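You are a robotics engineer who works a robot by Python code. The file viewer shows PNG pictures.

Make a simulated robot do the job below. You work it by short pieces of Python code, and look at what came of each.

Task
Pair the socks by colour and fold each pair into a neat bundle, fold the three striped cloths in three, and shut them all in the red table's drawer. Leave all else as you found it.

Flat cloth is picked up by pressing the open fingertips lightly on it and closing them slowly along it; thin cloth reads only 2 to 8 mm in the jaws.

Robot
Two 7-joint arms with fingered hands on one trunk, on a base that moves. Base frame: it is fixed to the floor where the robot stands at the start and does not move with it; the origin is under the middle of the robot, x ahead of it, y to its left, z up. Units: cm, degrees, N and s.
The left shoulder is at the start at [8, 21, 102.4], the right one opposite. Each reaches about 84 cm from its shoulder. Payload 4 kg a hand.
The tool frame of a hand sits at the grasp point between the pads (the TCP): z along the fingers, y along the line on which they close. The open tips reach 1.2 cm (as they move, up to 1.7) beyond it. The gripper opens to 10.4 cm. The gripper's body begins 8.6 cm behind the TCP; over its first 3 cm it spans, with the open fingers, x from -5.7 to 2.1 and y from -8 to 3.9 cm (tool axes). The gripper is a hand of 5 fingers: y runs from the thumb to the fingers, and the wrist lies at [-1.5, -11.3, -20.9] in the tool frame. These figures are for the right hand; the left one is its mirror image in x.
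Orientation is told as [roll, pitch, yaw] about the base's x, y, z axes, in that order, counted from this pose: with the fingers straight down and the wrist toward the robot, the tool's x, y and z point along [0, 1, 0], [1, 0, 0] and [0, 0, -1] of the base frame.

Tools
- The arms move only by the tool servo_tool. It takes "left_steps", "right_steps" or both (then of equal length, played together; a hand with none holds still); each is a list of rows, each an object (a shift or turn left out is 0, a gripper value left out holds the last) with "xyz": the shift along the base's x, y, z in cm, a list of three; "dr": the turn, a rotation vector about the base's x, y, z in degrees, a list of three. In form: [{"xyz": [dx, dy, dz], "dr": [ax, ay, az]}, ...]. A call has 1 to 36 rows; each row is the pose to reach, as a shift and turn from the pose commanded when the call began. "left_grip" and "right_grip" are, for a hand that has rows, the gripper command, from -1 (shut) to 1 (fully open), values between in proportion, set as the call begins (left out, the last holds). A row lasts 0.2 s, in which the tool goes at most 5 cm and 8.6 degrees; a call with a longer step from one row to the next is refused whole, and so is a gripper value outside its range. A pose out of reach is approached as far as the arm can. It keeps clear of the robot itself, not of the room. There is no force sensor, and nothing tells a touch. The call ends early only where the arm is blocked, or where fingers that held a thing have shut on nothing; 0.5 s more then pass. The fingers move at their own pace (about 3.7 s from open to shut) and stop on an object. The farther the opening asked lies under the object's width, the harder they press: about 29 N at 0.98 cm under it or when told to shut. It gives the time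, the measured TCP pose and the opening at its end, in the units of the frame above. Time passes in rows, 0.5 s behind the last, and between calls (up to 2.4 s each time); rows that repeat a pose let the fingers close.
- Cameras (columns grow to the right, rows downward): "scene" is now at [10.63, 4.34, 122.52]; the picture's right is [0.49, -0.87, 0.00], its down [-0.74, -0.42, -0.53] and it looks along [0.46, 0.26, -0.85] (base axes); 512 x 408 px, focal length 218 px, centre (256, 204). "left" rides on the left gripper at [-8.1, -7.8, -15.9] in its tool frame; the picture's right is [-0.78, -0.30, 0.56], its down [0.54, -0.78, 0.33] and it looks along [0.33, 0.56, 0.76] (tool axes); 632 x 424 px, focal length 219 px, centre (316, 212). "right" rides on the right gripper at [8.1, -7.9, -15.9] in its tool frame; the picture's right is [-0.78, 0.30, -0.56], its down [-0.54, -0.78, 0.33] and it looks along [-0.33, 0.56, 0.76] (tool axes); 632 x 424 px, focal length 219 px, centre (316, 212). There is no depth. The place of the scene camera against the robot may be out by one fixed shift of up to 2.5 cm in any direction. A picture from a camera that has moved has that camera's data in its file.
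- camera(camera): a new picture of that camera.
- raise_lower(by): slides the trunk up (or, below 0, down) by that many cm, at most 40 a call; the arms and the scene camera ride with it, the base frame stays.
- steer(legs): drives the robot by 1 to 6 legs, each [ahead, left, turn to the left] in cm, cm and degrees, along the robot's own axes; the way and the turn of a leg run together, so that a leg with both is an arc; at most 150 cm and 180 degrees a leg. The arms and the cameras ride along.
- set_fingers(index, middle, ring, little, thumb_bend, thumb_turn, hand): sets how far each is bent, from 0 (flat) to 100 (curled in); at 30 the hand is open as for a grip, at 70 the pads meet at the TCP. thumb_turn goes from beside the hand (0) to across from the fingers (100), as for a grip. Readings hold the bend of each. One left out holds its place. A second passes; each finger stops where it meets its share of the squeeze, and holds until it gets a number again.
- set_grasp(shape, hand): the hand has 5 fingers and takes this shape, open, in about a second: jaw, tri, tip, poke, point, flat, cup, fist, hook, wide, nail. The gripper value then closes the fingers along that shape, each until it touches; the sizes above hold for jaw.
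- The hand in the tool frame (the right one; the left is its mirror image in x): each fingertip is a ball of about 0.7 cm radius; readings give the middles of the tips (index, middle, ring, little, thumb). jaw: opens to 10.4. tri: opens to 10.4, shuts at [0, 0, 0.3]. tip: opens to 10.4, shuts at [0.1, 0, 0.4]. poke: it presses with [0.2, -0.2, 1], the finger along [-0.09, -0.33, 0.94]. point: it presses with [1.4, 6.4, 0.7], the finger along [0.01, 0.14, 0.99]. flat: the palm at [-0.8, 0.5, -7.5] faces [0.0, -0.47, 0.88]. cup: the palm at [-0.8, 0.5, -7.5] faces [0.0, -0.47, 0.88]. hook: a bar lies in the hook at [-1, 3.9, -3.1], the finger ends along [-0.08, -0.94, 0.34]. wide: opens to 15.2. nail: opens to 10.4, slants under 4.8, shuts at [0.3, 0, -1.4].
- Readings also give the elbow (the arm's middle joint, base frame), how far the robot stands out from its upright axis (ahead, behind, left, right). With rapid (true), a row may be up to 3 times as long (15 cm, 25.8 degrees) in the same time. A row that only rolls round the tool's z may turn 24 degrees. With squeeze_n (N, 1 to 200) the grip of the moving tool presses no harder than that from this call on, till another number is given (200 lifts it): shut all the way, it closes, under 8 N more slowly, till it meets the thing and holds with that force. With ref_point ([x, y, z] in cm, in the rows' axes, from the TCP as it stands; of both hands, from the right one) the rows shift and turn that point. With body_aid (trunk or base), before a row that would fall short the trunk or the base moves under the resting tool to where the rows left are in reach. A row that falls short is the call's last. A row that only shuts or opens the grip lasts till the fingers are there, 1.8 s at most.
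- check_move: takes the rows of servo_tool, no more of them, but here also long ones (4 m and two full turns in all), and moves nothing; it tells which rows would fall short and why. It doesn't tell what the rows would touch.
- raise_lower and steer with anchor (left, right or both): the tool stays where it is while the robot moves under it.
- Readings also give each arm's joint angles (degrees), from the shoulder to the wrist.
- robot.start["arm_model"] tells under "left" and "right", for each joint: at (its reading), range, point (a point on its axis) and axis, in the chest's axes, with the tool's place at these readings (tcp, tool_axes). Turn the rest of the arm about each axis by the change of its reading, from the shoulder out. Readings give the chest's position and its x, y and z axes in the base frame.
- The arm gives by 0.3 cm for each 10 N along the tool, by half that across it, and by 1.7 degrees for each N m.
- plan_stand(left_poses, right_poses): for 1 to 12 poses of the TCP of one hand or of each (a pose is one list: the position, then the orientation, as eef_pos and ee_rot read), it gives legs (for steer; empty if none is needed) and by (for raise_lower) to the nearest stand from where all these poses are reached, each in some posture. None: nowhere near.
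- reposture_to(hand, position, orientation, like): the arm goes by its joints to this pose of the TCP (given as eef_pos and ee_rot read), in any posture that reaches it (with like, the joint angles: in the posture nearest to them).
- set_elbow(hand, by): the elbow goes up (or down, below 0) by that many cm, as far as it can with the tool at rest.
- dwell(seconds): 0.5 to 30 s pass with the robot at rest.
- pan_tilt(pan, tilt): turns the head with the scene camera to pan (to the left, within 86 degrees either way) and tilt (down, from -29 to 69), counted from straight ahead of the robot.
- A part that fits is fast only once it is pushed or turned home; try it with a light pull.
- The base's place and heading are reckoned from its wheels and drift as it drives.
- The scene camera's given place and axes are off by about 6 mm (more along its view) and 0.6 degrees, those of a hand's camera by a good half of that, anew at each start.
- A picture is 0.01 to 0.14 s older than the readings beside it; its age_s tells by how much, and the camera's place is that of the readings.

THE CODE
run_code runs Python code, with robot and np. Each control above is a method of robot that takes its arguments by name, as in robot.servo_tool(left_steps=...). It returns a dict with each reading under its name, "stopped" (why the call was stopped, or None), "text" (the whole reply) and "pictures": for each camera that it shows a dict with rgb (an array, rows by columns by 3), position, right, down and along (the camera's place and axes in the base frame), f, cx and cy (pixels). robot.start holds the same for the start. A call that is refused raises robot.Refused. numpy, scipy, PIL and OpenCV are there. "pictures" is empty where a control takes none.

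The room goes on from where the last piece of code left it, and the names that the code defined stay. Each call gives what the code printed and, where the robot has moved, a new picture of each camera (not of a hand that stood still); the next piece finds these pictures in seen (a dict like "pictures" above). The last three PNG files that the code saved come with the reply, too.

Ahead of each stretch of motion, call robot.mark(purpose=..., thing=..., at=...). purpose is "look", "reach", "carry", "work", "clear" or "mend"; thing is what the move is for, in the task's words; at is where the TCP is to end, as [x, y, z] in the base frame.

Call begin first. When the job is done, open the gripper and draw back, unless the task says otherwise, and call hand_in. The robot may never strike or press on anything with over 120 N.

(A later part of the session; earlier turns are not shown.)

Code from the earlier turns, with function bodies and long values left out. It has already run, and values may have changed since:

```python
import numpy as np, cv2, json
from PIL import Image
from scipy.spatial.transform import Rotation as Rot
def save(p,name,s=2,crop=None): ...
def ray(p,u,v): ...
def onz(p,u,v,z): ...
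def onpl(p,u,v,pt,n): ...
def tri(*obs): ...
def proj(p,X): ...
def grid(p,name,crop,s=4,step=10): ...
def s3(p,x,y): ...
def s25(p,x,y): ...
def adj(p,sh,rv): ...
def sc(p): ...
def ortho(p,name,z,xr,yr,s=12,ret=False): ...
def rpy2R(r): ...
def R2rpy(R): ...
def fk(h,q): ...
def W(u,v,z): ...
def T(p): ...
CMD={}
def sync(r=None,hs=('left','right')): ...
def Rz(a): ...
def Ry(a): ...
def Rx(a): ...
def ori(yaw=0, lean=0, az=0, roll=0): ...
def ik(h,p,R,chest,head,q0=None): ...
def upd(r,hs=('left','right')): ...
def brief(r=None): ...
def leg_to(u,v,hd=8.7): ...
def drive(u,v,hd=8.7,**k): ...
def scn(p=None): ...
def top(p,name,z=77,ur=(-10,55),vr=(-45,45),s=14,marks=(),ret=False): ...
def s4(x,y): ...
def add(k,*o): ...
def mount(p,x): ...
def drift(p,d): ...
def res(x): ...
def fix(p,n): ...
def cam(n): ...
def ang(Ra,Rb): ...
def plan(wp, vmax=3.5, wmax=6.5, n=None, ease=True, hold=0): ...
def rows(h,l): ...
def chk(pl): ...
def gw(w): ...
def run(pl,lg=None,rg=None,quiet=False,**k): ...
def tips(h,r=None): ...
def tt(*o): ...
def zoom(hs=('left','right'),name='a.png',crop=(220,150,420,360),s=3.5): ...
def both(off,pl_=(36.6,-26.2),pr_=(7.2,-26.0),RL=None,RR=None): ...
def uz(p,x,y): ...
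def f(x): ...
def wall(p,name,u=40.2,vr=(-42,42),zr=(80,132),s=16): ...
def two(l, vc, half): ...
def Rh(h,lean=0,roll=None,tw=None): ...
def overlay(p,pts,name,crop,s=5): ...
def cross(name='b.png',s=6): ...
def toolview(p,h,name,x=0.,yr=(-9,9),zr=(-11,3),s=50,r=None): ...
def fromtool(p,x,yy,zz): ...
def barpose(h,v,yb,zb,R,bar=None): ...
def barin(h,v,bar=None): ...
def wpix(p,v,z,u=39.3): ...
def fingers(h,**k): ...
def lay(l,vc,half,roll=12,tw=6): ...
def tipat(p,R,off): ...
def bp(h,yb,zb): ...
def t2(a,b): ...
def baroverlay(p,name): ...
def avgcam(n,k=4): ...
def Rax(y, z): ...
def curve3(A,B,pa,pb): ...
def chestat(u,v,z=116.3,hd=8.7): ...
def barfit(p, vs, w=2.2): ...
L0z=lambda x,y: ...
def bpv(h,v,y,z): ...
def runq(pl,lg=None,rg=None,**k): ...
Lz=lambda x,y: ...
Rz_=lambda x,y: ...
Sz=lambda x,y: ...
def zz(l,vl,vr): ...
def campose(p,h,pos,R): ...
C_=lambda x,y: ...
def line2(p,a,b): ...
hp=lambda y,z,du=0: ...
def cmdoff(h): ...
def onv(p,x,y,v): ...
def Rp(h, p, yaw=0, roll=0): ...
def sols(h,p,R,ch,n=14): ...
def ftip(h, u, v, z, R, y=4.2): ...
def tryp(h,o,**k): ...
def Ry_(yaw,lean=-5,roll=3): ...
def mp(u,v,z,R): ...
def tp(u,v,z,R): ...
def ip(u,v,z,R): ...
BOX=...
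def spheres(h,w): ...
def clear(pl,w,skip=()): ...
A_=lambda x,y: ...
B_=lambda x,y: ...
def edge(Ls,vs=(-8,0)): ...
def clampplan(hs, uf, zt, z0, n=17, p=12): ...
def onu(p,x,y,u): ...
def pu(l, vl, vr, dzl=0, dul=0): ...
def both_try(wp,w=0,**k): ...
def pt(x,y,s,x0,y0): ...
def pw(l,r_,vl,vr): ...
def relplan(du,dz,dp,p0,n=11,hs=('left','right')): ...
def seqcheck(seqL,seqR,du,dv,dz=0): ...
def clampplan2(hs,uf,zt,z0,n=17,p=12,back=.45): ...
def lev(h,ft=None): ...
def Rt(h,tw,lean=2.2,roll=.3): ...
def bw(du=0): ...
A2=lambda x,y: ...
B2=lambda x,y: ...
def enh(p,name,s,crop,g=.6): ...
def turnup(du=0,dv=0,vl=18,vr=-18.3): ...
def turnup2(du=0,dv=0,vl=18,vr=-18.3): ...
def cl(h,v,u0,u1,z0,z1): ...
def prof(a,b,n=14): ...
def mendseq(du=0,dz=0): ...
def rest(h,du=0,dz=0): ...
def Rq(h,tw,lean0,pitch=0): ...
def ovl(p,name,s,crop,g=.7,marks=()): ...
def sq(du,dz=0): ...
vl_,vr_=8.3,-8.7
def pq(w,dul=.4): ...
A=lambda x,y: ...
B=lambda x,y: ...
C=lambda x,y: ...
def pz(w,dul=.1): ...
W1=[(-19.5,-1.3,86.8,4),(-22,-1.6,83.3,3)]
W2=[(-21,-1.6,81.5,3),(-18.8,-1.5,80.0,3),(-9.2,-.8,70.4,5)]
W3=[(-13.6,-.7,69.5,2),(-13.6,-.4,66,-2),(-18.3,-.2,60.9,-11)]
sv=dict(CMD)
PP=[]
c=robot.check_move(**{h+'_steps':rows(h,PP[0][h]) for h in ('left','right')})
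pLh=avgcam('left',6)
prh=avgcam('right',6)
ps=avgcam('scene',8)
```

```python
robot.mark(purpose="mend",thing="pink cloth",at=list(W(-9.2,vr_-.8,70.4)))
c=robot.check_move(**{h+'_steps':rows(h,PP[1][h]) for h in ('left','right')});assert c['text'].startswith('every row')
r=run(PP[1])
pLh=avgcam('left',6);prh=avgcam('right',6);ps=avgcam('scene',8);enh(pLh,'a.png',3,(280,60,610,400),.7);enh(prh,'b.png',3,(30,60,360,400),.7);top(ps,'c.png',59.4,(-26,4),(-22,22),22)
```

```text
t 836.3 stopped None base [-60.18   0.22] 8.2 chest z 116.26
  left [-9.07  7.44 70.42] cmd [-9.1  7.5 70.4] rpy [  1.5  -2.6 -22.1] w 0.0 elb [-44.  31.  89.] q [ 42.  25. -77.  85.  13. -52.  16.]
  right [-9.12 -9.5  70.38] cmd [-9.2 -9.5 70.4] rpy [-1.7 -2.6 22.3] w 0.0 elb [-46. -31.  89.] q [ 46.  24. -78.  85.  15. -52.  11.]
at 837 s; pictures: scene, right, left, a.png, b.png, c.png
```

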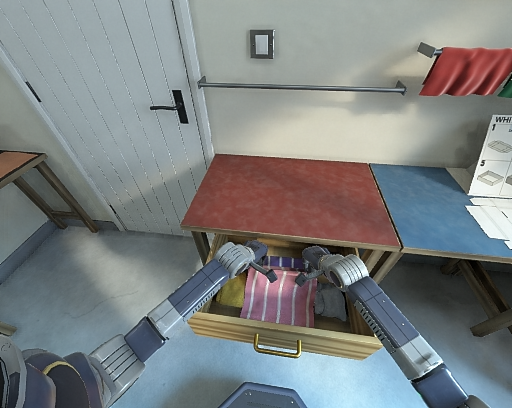

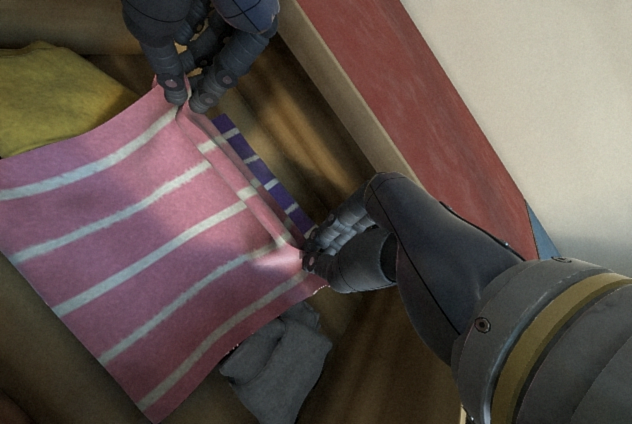

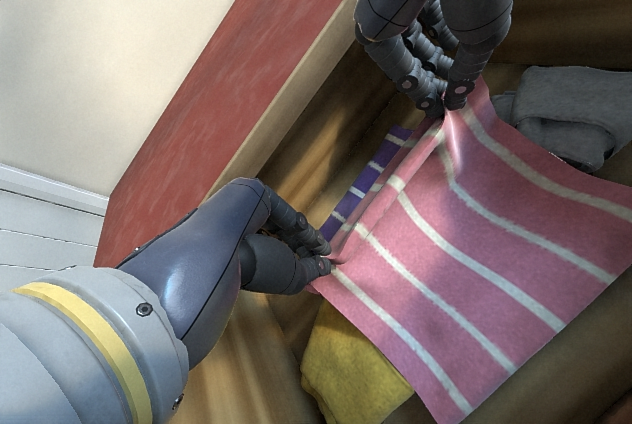

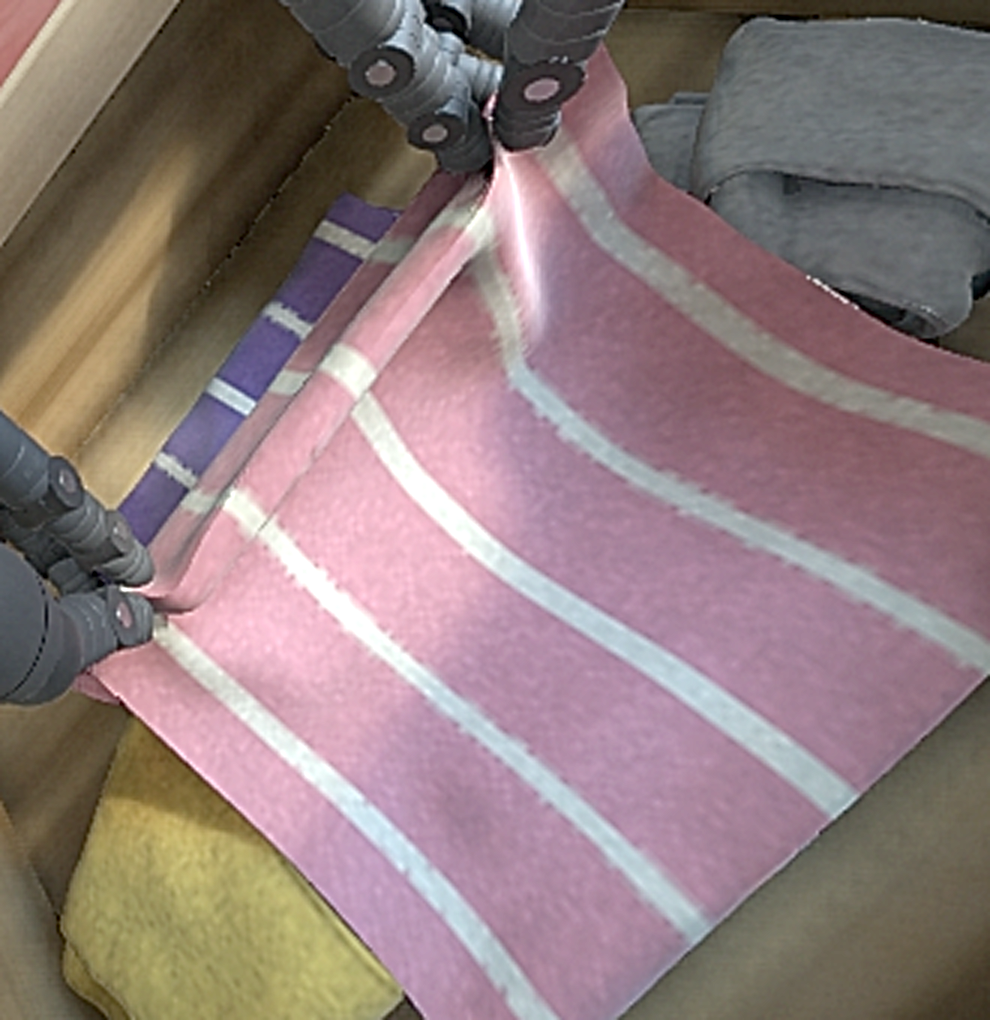

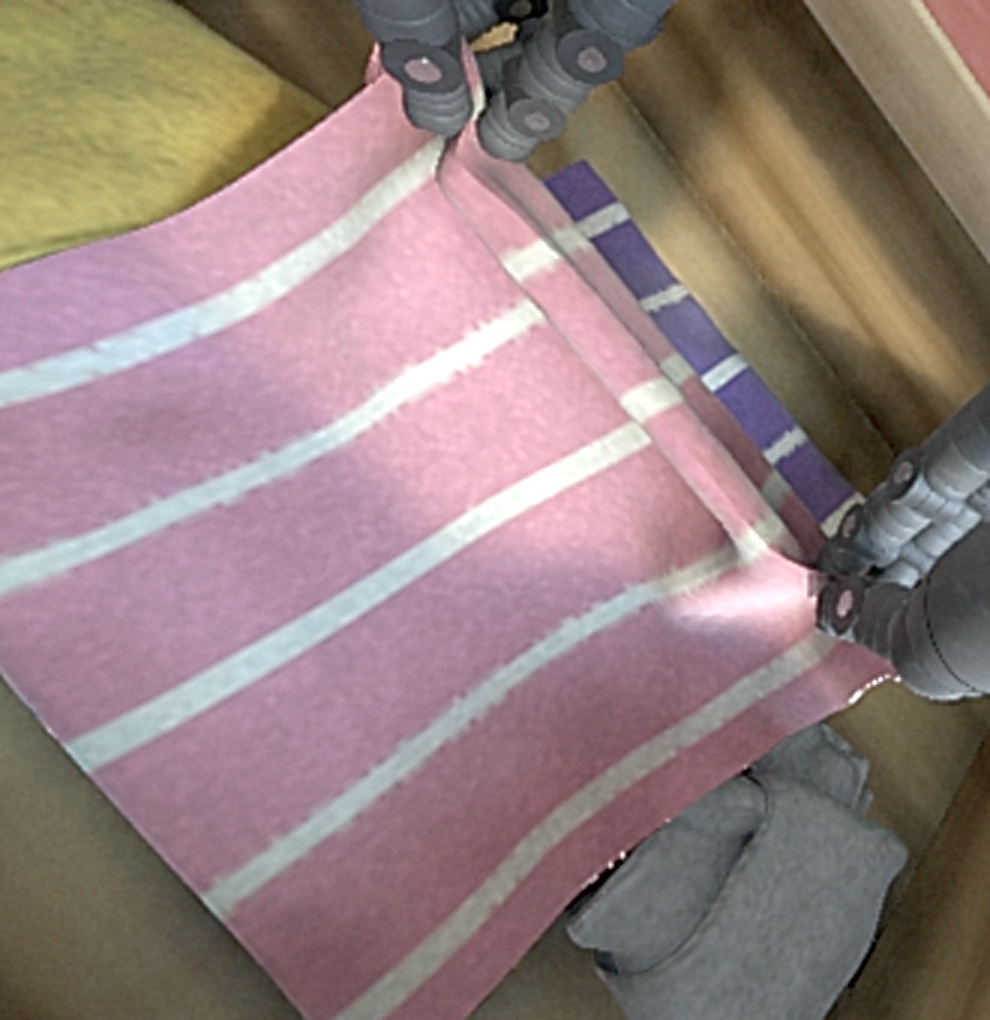

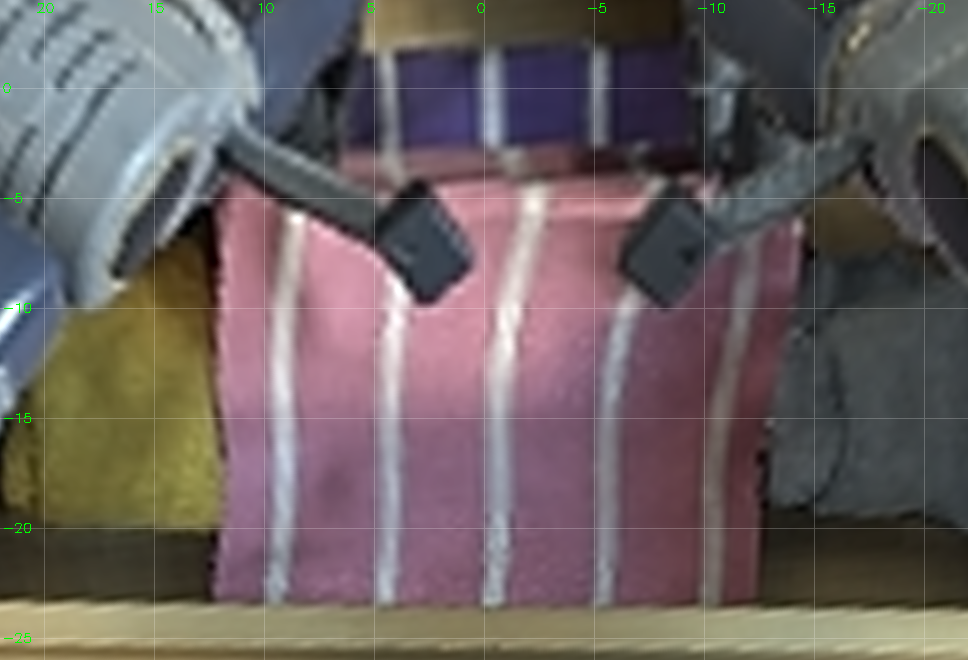

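```python
import inspect
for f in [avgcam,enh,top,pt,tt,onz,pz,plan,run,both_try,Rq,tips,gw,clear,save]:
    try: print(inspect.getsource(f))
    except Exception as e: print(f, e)
pl_=avgcam('left',4); pr_=avgcam('right',4); ps_=avgcam('scene',4)
enh(pl_,'l.png',2); enh(pr_,'r.png',2); enh(ps_,'s.png',2)
```

```text
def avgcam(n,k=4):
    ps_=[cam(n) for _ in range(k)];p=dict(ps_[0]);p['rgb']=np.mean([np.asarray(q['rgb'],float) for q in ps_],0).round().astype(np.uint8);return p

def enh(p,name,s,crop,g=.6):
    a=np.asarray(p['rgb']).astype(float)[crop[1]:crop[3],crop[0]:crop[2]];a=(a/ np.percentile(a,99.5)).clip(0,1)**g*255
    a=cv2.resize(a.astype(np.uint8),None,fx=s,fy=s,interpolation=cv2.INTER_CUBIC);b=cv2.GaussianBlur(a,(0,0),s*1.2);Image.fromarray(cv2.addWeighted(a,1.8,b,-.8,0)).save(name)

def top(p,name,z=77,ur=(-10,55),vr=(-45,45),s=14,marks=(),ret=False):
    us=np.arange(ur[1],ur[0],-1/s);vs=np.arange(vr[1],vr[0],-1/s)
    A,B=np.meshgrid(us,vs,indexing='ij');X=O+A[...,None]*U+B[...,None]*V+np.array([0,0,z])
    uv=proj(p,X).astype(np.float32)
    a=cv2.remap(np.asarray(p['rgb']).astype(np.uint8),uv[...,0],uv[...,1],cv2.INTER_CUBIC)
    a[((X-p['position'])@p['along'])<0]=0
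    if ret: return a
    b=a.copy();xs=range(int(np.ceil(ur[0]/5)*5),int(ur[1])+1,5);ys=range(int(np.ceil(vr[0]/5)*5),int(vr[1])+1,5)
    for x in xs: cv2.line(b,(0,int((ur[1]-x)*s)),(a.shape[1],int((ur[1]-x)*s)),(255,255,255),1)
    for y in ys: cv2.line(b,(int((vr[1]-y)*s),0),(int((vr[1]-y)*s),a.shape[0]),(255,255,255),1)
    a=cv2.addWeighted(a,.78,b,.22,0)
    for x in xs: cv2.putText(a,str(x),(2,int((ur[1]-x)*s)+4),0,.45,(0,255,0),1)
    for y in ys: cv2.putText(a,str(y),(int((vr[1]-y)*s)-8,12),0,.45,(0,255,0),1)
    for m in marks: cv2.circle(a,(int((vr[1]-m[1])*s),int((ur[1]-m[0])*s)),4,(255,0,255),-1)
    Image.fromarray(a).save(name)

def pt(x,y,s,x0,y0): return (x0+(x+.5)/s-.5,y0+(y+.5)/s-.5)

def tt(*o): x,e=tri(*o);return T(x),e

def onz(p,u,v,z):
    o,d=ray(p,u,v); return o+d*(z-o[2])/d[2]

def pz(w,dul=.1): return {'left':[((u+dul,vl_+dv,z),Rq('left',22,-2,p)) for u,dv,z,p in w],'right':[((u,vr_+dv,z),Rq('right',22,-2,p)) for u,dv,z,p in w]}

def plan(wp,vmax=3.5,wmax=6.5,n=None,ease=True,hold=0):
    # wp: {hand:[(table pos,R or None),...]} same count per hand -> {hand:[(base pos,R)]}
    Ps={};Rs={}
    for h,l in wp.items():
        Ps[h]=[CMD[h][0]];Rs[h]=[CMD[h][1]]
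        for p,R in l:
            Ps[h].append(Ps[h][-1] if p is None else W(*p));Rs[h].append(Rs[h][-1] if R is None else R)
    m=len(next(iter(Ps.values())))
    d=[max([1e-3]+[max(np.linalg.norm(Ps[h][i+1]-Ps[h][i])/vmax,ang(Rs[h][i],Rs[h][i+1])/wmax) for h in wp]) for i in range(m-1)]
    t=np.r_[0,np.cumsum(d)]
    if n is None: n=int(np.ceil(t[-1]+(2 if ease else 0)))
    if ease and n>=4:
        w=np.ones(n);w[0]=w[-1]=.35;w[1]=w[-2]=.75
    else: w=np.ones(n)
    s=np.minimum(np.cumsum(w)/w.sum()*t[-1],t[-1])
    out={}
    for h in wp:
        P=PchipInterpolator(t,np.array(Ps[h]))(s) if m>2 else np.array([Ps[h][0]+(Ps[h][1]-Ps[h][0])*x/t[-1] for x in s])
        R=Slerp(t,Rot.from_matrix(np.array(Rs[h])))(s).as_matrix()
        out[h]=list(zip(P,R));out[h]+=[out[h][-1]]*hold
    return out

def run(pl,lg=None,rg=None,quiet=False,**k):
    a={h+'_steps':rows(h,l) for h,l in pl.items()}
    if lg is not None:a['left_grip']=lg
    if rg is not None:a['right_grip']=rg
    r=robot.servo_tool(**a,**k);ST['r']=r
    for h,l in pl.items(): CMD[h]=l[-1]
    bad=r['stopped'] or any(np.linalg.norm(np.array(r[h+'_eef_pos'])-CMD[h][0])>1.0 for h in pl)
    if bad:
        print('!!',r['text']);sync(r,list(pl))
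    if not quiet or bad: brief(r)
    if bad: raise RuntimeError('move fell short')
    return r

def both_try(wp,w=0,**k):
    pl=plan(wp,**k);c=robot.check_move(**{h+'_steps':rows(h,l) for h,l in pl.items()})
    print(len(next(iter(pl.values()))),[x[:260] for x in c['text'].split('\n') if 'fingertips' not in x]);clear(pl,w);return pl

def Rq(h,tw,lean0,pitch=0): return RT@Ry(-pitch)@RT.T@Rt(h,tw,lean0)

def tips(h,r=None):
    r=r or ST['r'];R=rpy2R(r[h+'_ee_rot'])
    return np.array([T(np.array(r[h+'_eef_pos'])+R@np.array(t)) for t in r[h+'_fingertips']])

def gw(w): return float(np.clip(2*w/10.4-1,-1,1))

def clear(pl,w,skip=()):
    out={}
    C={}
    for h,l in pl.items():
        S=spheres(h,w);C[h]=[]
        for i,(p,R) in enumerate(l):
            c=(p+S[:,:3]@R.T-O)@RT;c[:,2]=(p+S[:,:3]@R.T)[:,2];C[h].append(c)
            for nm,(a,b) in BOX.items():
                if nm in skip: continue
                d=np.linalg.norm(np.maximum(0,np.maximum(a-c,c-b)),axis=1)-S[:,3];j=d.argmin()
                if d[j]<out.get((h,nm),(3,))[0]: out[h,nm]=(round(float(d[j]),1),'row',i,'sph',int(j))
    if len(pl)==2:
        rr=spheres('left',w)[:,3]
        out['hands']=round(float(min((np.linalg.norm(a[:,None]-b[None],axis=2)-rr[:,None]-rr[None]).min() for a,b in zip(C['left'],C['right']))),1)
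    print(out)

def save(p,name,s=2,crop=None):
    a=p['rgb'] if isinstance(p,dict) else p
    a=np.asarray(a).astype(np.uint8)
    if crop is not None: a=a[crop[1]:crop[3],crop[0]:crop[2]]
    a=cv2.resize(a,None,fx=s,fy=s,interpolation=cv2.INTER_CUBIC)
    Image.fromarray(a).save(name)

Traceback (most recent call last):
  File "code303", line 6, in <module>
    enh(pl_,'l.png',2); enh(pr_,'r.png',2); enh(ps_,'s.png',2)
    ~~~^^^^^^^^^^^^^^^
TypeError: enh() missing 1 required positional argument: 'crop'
at 837 s; pictures: none, as the robot has not moved
```

```python
save(pl_,'l.png',2); save(pr_,'r.png',2); save(ps_,'s.png',2)
print(T(pl_['position']),T(pr_['position']),T(ps_['position']))
print(tips('left'),tips('right'))
```

```text
[-20.38   2.56  85.83] [-20.36  -4.53  85.64] [-47.92   2.47 138.42]
[[-8.92  6.62 69.91]
 [-8.16  8.32 69.98]
 [-8.   10.06 70.37]
 [-7.35 11.35 71.75]
 [-9.84  7.75 70.05]] [[ -9.08  -8.73  69.97]
 [ -8.46 -10.44  69.93]
 [ -8.07 -11.95  70.46]
 [ -7.37 -13.35  71.69]
 [-10.03  -9.75  70.04]]
at 837 s; pictures: l.png, r.png, s.png
```

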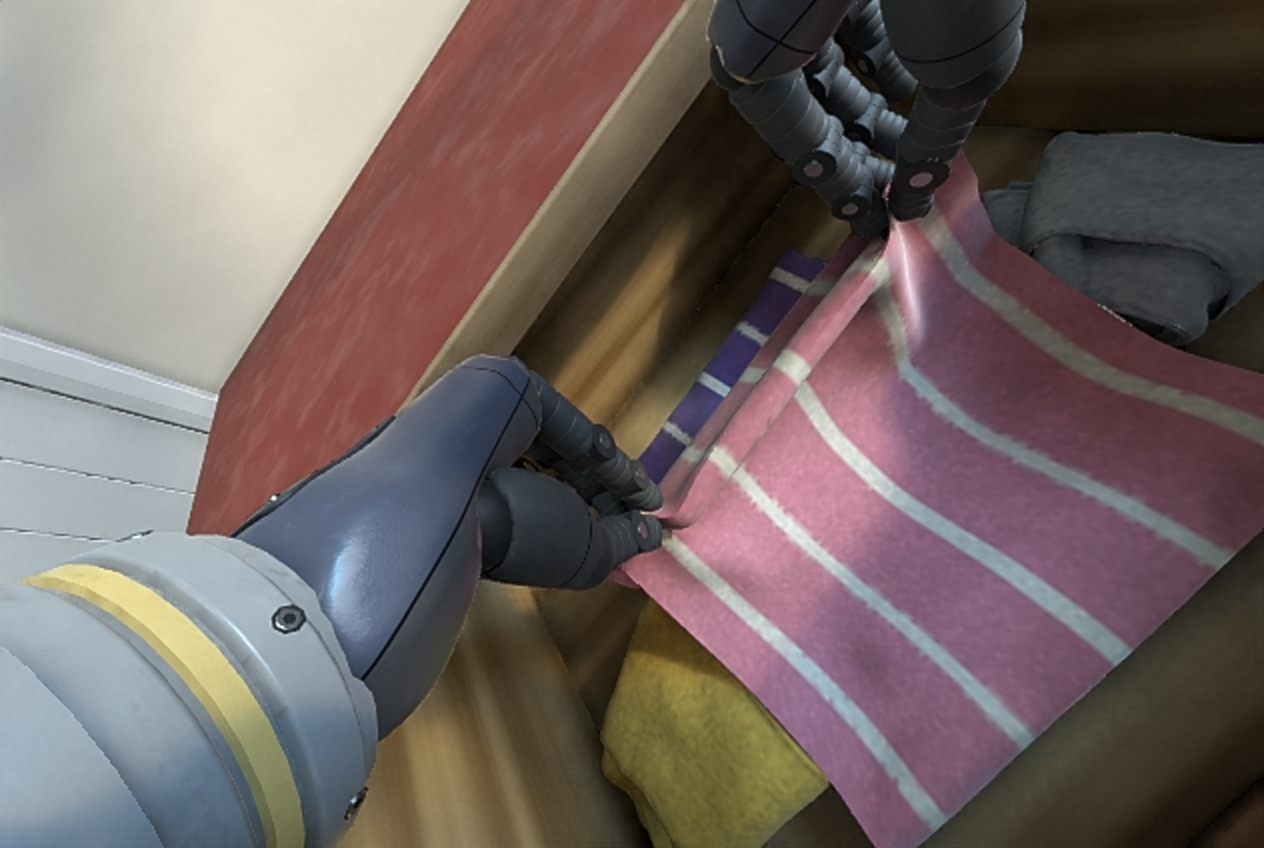

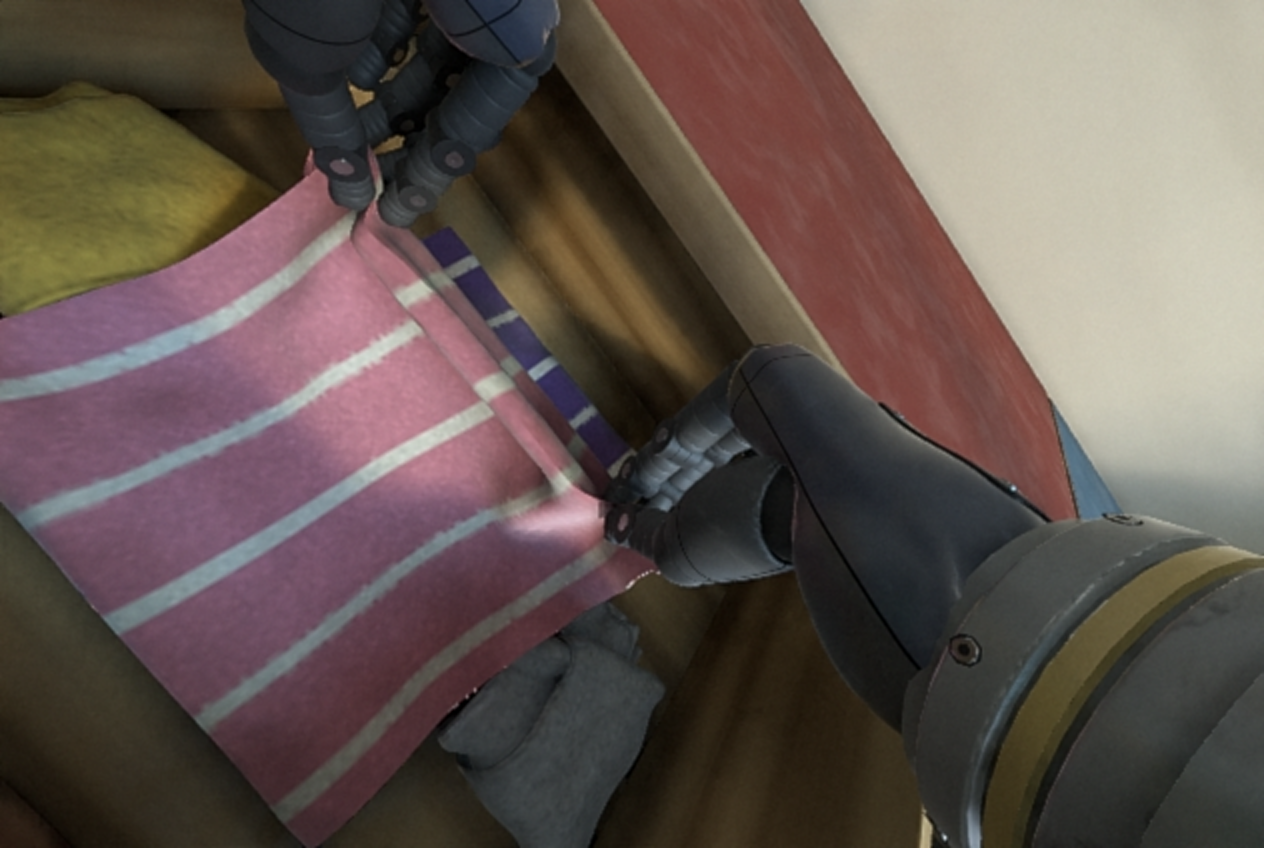

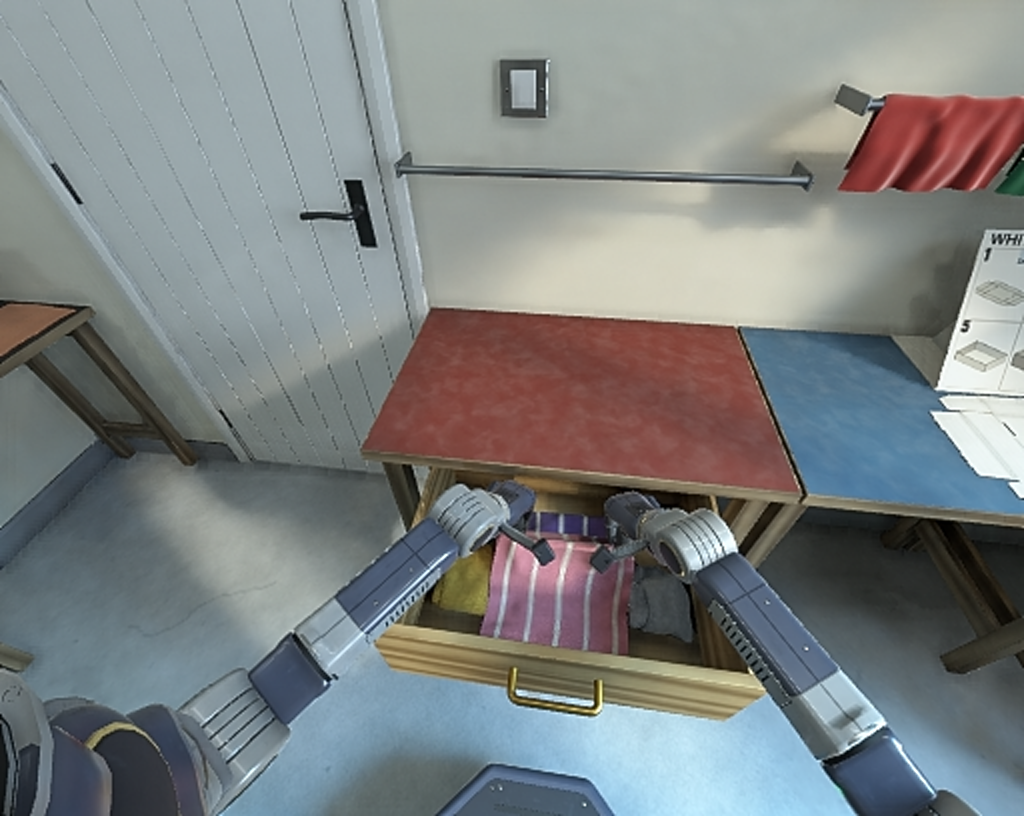

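```python
P=lambda x,y: pt(x,y,2,0,0)
for a,b in [((1025,742),(25,520)),((1122,657),(115,627)),((1222,557),(205,723))]:
    print(tt((pl_,*P(*a)),(pr_,*P(*b))), T(onz(pl_,*P(*a),58.4)),T(onz(pr_,*P(*b),58.4)))
for a,b in [((800,388),(487,407)),((722,470),(417,327)),((792,366),(495,385))]:
    print(tt((pl_,*P(*a)),(pr_,*P(*b))))
print('corner R',T(onz(pr_,*P(313,846),58.4)))
top(pl_,'tl.png',58.6,(-30,8),(-26,26),20); top(pr_,'tr.png',58.6,(-30,8),(-26,26),20)
print(W3, vl_, vr_)
```

```text
(array([-23.44,   4.89,  58.29]), [0.01, 0.01]) [-23.42   4.88  58.4 ] [-23.44   4.85  58.4 ]
(array([-23.77,  -0.3 ,  57.76]), [0.01, 0.01]) [-23.68  -0.23  58.4 ] [-23.7   -0.39  58.4 ]
(array([-23.73,  -5.52,  58.4 ]), [0.03, 0.03]) [-23.7   -5.53  58.4 ] [-23.76  -5.53  58.4 ]
(array([-9.09, -1.74, 65.69]), [0.04, 0.04])
(array([-8.09,  3.99, 64.14]), [0.31, 0.31])
(array([-10.13,  -1.63,  69.23]), [0.03, 0.03])
corner R [-24.   -12.31  58.4 ]
[(-13.6, -0.7, 69.5, 2), (-13.6, -0.4, 66, -2), (-18.3, -0.2, 60.9, -11)] 8.3 -8.7
at 837 s; pictures: tl.png, tr.png
```

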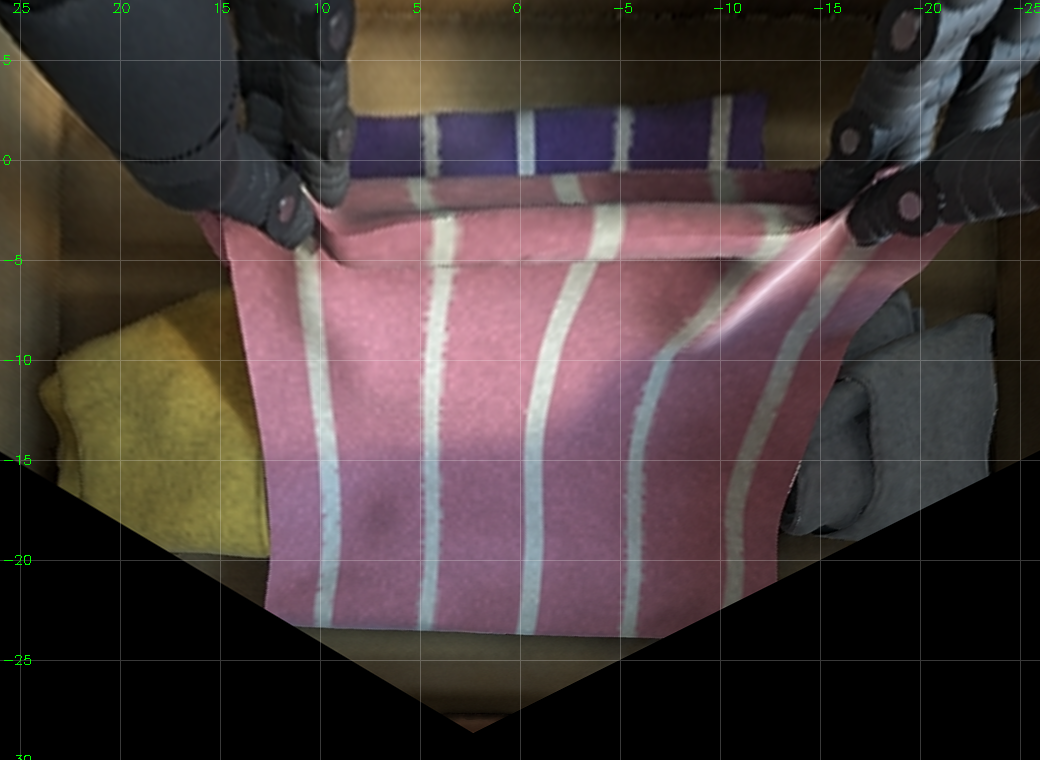

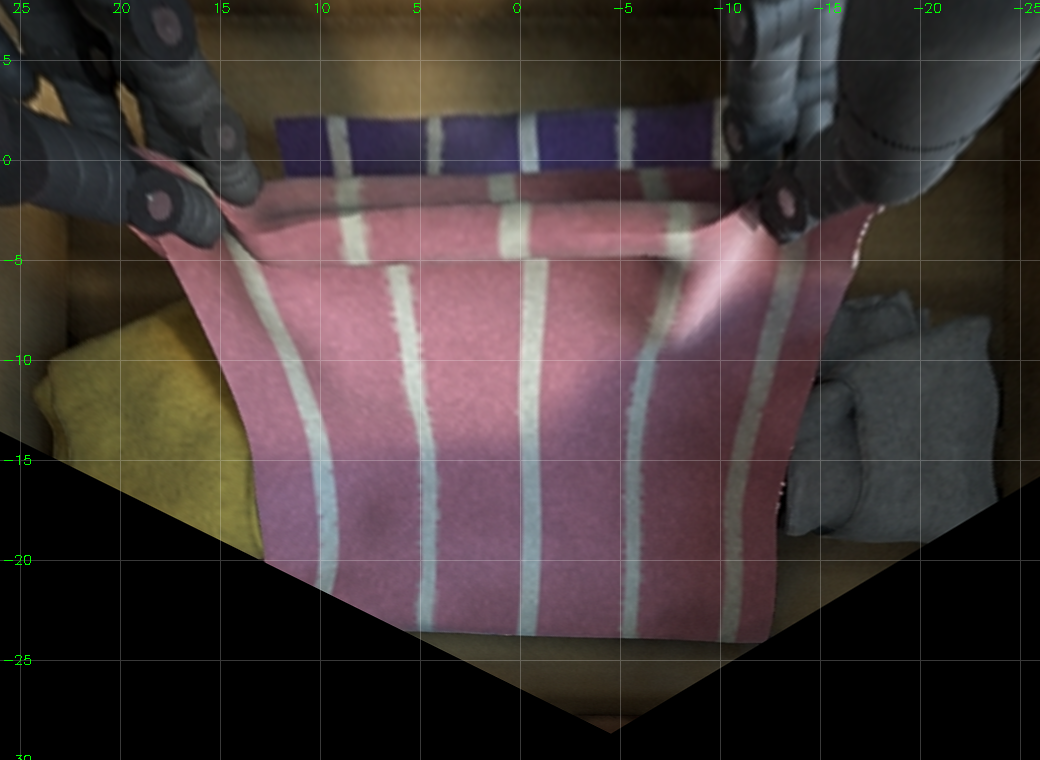

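```python
save(pl_,'l.png',5,(290,60,520,310)); save(pr_,'r.png',5,(120,60,350,310))
from scipy.interpolate import splprep,splev
def curve(pts,n=200):
    pts=np.array([P(*p) for p in pts]);tck,_=splprep(pts.T,s=1,k=min(3,len(pts)-1));return np.array(splev(np.linspace(0,1,n),tck)).T
def stereo(cl,cr):
    out=[]
    for a in cl[::12].tolist()+[cl[-1].tolist()]:
        best=None
        for b in cr:
            x,e=tri((pl_,*a),(pr_,*b))
            if best is None or e[0]<best[1]: best=(T(x),e[0])
        out.append(np.r_[best[0],best[1]])
    return np.array(out)
def refine(p,pts,w=7):
    g=np.asarray(p['rgb']).astype(float);g=g[...,1]/(g[...,0]+1)
    c=curve(pts,30);t=np.gradient(c,axis=0);t/=np.linalg.norm(t,axis=1)[:,None];n=np.c_[-t[:,1],t[:,0]]
    o=[]
    for x,nn in zip(c,n):
        s=np.linspace(-w,w,57);q=(x+s[:,None]*nn).astype(np.float32)
        val=cv2.remap(g.astype(np.float32),q[:,0][None],q[:,1][None],cv2.INTER_LINEAR)[0];val=np.maximum(0,val-(val.max()+val.min())/2)
        o.append(x+nn*(val@s)/val.sum())
    o=np.array(o);tck,_=splprep(o.T,s=3);return np.array(splev(np.linspace(0,1,200),tck)).T
L2=[(1025,742),(940,665),(850,590),(780,530),(724,472)];R2=[(25,520),(120,482),(220,437),(300,398),(360,360),(415,328)]
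L3=[(1122,657),(1030,583),(940,525),(860,465),(820,422),(802,392)];R3=[(115,627),(220,567),(320,507),(410,447),(485,408)]
L4=[(1222,557),(1130,500),(1030,452),(950,405),(908,365),(893,320)];R4=[(205,723),(290,655),(380,590),(440,540),(490,515),(530,497)]
for a,b in [(L2,R2),(L3,R3),(L4,R4)]:
    S=stereo(refine(pl_,a),refine(pr_,b));s=np.r_[0,np.cumsum(np.linalg.norm(np.diff(S[:,:3],axis=0),axis=1))]
    print(np.c_[S,s].round(1))
```

```text
[[-23.5   4.9  58.3   0.    0. ]
 [-22.7   4.7  58.8   0.    0.9]
 [-22.    4.6  59.    0.    1.7]
 [-21.2   4.5  59.1   0.    2.4]
 [-20.5   4.4  59.1   0.    3.2]
 [-19.6   4.4  59.1   0.    4. ]
 [-18.8   4.4  59.    0.    4.9]
 [-17.8   4.4  59.    0.    5.8]
 [-16.8   4.4  59.    0.    6.8]
 [-15.8   4.4  59.1   0.    7.9]
 [-14.8   4.4  59.4   0.    9. ]
 [-13.8   4.4  60.1   0.   10.2]
 [-12.8   4.3  61.    0.   11.5]
 [-11.8   4.2  61.9   0.   12.8]
 [-10.9   4.   62.7   0.   14. ]
 [-10.    3.9  63.6   0.   15.4]
 [ -9.1   3.7  64.7   0.   16.8]
 [ -9.    3.5  65.4   0.2  17.5]]
[[-23.7  -0.2  58.3   0.    0. ]
 [-23.   -0.4  58.6   0.    0.8]
 [-22.3  -0.5  58.8   0.    1.5]
 [-21.5  -0.5  58.9   0.    2.3]
 [-20.8  -0.6  58.9   0.    3. ]
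 [-19.9  -0.6  59.    0.    3.8]
 [-19.1  -0.6  59.    0.    4.7]
 [-18.2  -0.6  59.    0.    5.6]
 [-17.2  -0.6  59.    0.    6.6]
 [-16.2  -0.6  59.1   0.    7.6]
 [-15.2  -0.6  59.3   0.    8.6]
 [-14.1  -0.6  59.6   0.    9.8]
 [-13.   -0.7  60.1   0.   11. ]
 [-11.9  -0.8  60.8   0.   12.3]
 [-11.   -1.   61.8   0.   13.6]
 [-10.2  -1.2  63.    0.   15.1]
 [ -9.5  -1.5  64.5   0.   16.8]
 [ -9.2  -1.7  65.4   0.   17.8]]
[[-23.7  -5.4  58.5   0.    0. ]
 [-23.1  -5.5  58.6   0.    0.7]
 [-22.4  -5.5  58.7   0.    1.3]
 [-21.7  -5.6  58.8   0.    2.1]
 [-21.   -5.6  58.8   0.    2.8]
 [-20.2  -5.6  58.9   0.    3.5]
 [-19.4  -5.6  59.    0.    4.3]
 [-18.6  -5.6  59.    0.    5.2]
 [-17.7  -5.6  59.    0.    6.1]
 [-16.7  -5.6  59.    0.    7. ]
 [-15.8  -5.6  59.1   0.    8. ]
 [-14.7  -5.6  59.2   0.    9. ]
 [-13.6  -5.8  59.6   0.   10.2]
 [-12.5  -5.9  60.1   0.   11.4]
 [-11.5  -6.1  61.    0.   12.8]
 [-10.9  -6.3  62.5   0.   14.4]
 [-10.7  -6.5  64.4   0.   16.4]
 [-10.7  -6.6  65.6   0.   17.6]]
at 837 s; pictures: l.png, r.png
```

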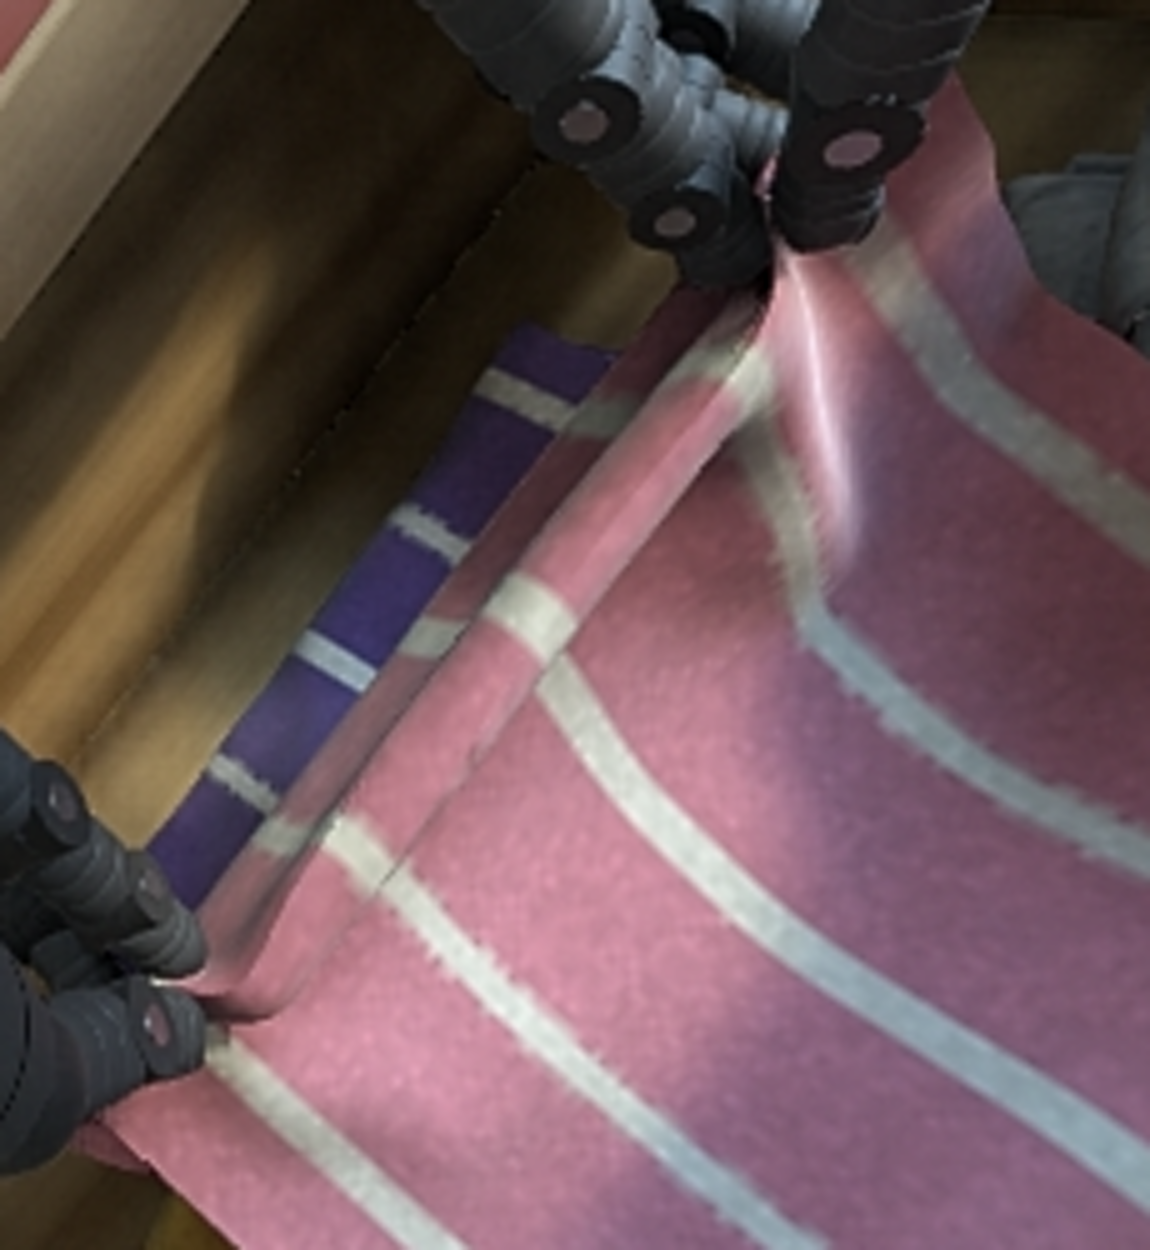

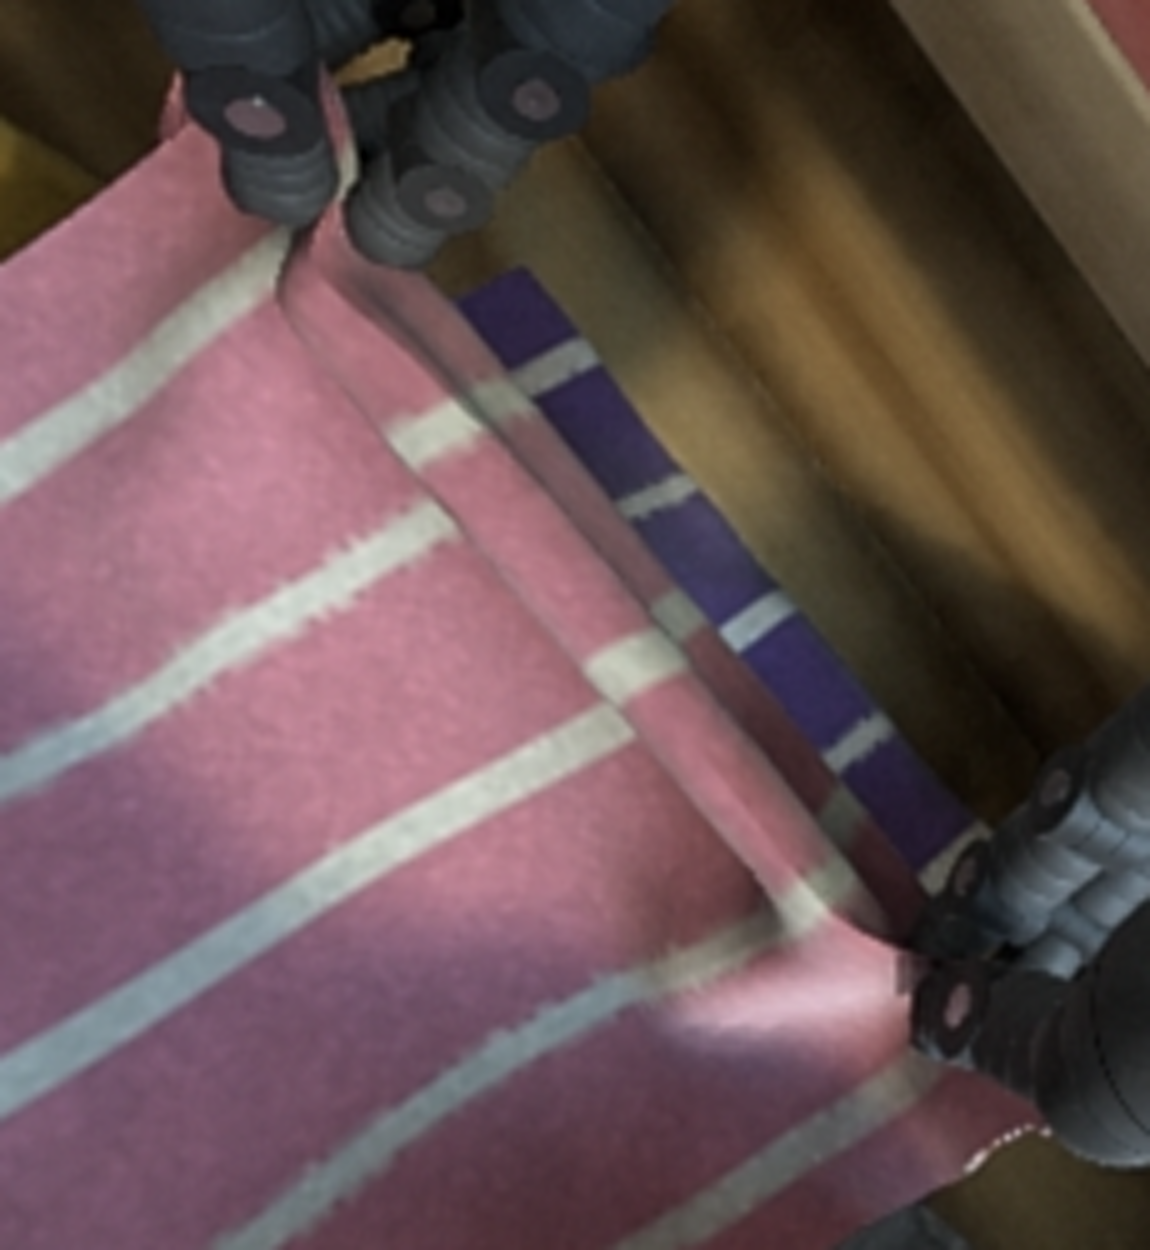

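```python
from scipy.optimize import minimize
def solve(th,tip,L=21.5,lg=2.2,th_end=np.pi/2,ke=.3):
    N=len(th);ds=L/N;Bk=lg**3
    def E(th):
        c,s=np.cos(th),np.sin(th);x=-23.7+ds*np.cumsum(c);z=ds*np.cumsum(s)
        d=np.diff(th);e=.5*Bk*(d@d)/ds+ds*z.sum()+.5*ke*Bk*(th[-1]-th_end)**2/ds
        g=np.zeros(N);g[1:]+=Bk*d/ds;g[:-1]-=Bk*d/ds;g[-1]+=ke*Bk*(th[-1]-th_end)/ds
        fz=np.full(N,ds);fx=np.zeros(N);pen=np.minimum(z,0);e+=100*pen@pen;fz+=200*pen
        ex,ez=x[-1]-tip[0],z[-1]-tip[1];e+=200*(ex*ex+ez*ez);fx[-1]+=400*ex;fz[-1]+=400*ez
        Fx=np.cumsum(fx[::-1])[::-1];Fz=np.cumsum(fz[::-1])[::-1];g+=ds*(-s*Fx+c*Fz)
        return e,g
    th=minimize(E,th,jac=True,method='L-BFGS-B',options=dict(maxiter=3000)).x
    return th,np.c_[-23.7+ds*np.r_[0,np.cumsum(np.cos(th))],ds*np.r_[0,np.cumsum(np.sin(th))]]
img=np.full((900,900,3),255,np.uint8)
for k,lg in enumerate([1.3,2.2]):
    th=np.r_[np.zeros(22),np.linspace(0,1.57,21)]
    path=np.array([(-9.3,70.4),(-10.8,68.8),(-13.4,66),(-16.6,62.9),(-19.6,60.9)])
    for i in range(len(path)-1):
        for t in np.linspace(0,1,4)[(0 if i==0 else 1):]:
            q=path[i]*(1-t)+path[i+1]*t
            th,X=solve(th,(q[0]-.1,q[1]-1.1-59),lg=lg)
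            cv2.polylines(img,[np.c_[(X[:,0]+26)*35,420+k*440-X[:,1]*35].astype(np.int32)],False,(200,0,0),1)
    print(lg,X[:,0].max())
    for q in S[:,:3]: cv2.circle(img,(int((q[0]+26)*35),int(420+k*440-(q[2]-59)*35)),3,(0,0,255),-1)
Image.fromarray(img).save('sim.png')
W4=[(-10.8,-.4,68.8,12),(-13.4,0,66,3),(-16.6,.2,62.9,-6),(-19.6,.2,60.9,-12)]
print(Rot.from_matrix(CMD['left'][1]@Rq('left',22,-2,5).T).magnitude())
for W_ in [[(-10.8,-.4,68.8,3),(-13.4,0,66,-1),(-16.6,.2,62.9,-7),(-19.6,.2,60.9,-12)],[(-10.8,-.4,68.8,3),(-13.4,0,66,-2),(-16.6,.2,62.9,-9),(-19.8,.2,60.9,-15)]]:
    p4=both_try(pz(W_),0,vmax=1.4,wmax=4)
print(BOX)
```

```text
1.3 -11.487576007454757
2.2 -11.802966796857413
5.491056634626976e-17
13 ['every row is in reach']
{('left', 'top'): (2.3, 'row', 0, 'sph', 17), ('left', 'panel'): (0.9, 'row', 12, 'sph', 28), ('left', 'floor'): (1.3, 'row', 12, 'sph', 5), ('right', 'top'): (2.4, 'row', 0, 'sph', 17), ('right', 'panel'): (0.9, 'row', 12, 'sph', 28), ('right', 'floor'): (1.3, 'row', 12, 'sph', 5), 'hands': 1.6}
13 ['every row is in reach']
{('left', 'top'): (2.3, 'row', 0, 'sph', 17), ('left', 'panel'): (1.5, 'row', 12, 'sph', 28), ('left', 'floor'): (1.2, 'row', 12, 'sph', 5), ('right', 'top'): (2.4, 'row', 0, 'sph', 17), ('right', 'panel'): (1.4, 'row', 12, 'sph', 28), ('right', 'floor'): (1.2, 'row', 12, 'sph', 5), 'hands': 1.6}
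{'top': ([-1.9, -38.3, 75.6], [48, 37.5, 77.75]), 'blue': ([-1.2, -120, 75], [48, -39.3, 77.7]), 'wallL': ([-28.3, 23.9, 57], [12, 25, 74.3]), 'wallR': ([-28.3, -25.8, 57], [12, -24.7, 74.3]), 'panel': ([-30.4, -26.9, 56.8], [-26.8, 26.2, 75]), 'floor': ([-28.3, -25, 56], [9, 24, 58.3]), 'back': ([8.7, -25, 57], [10, 24, 74.3])}
at 837 s; pictures: scene, sim.png
```

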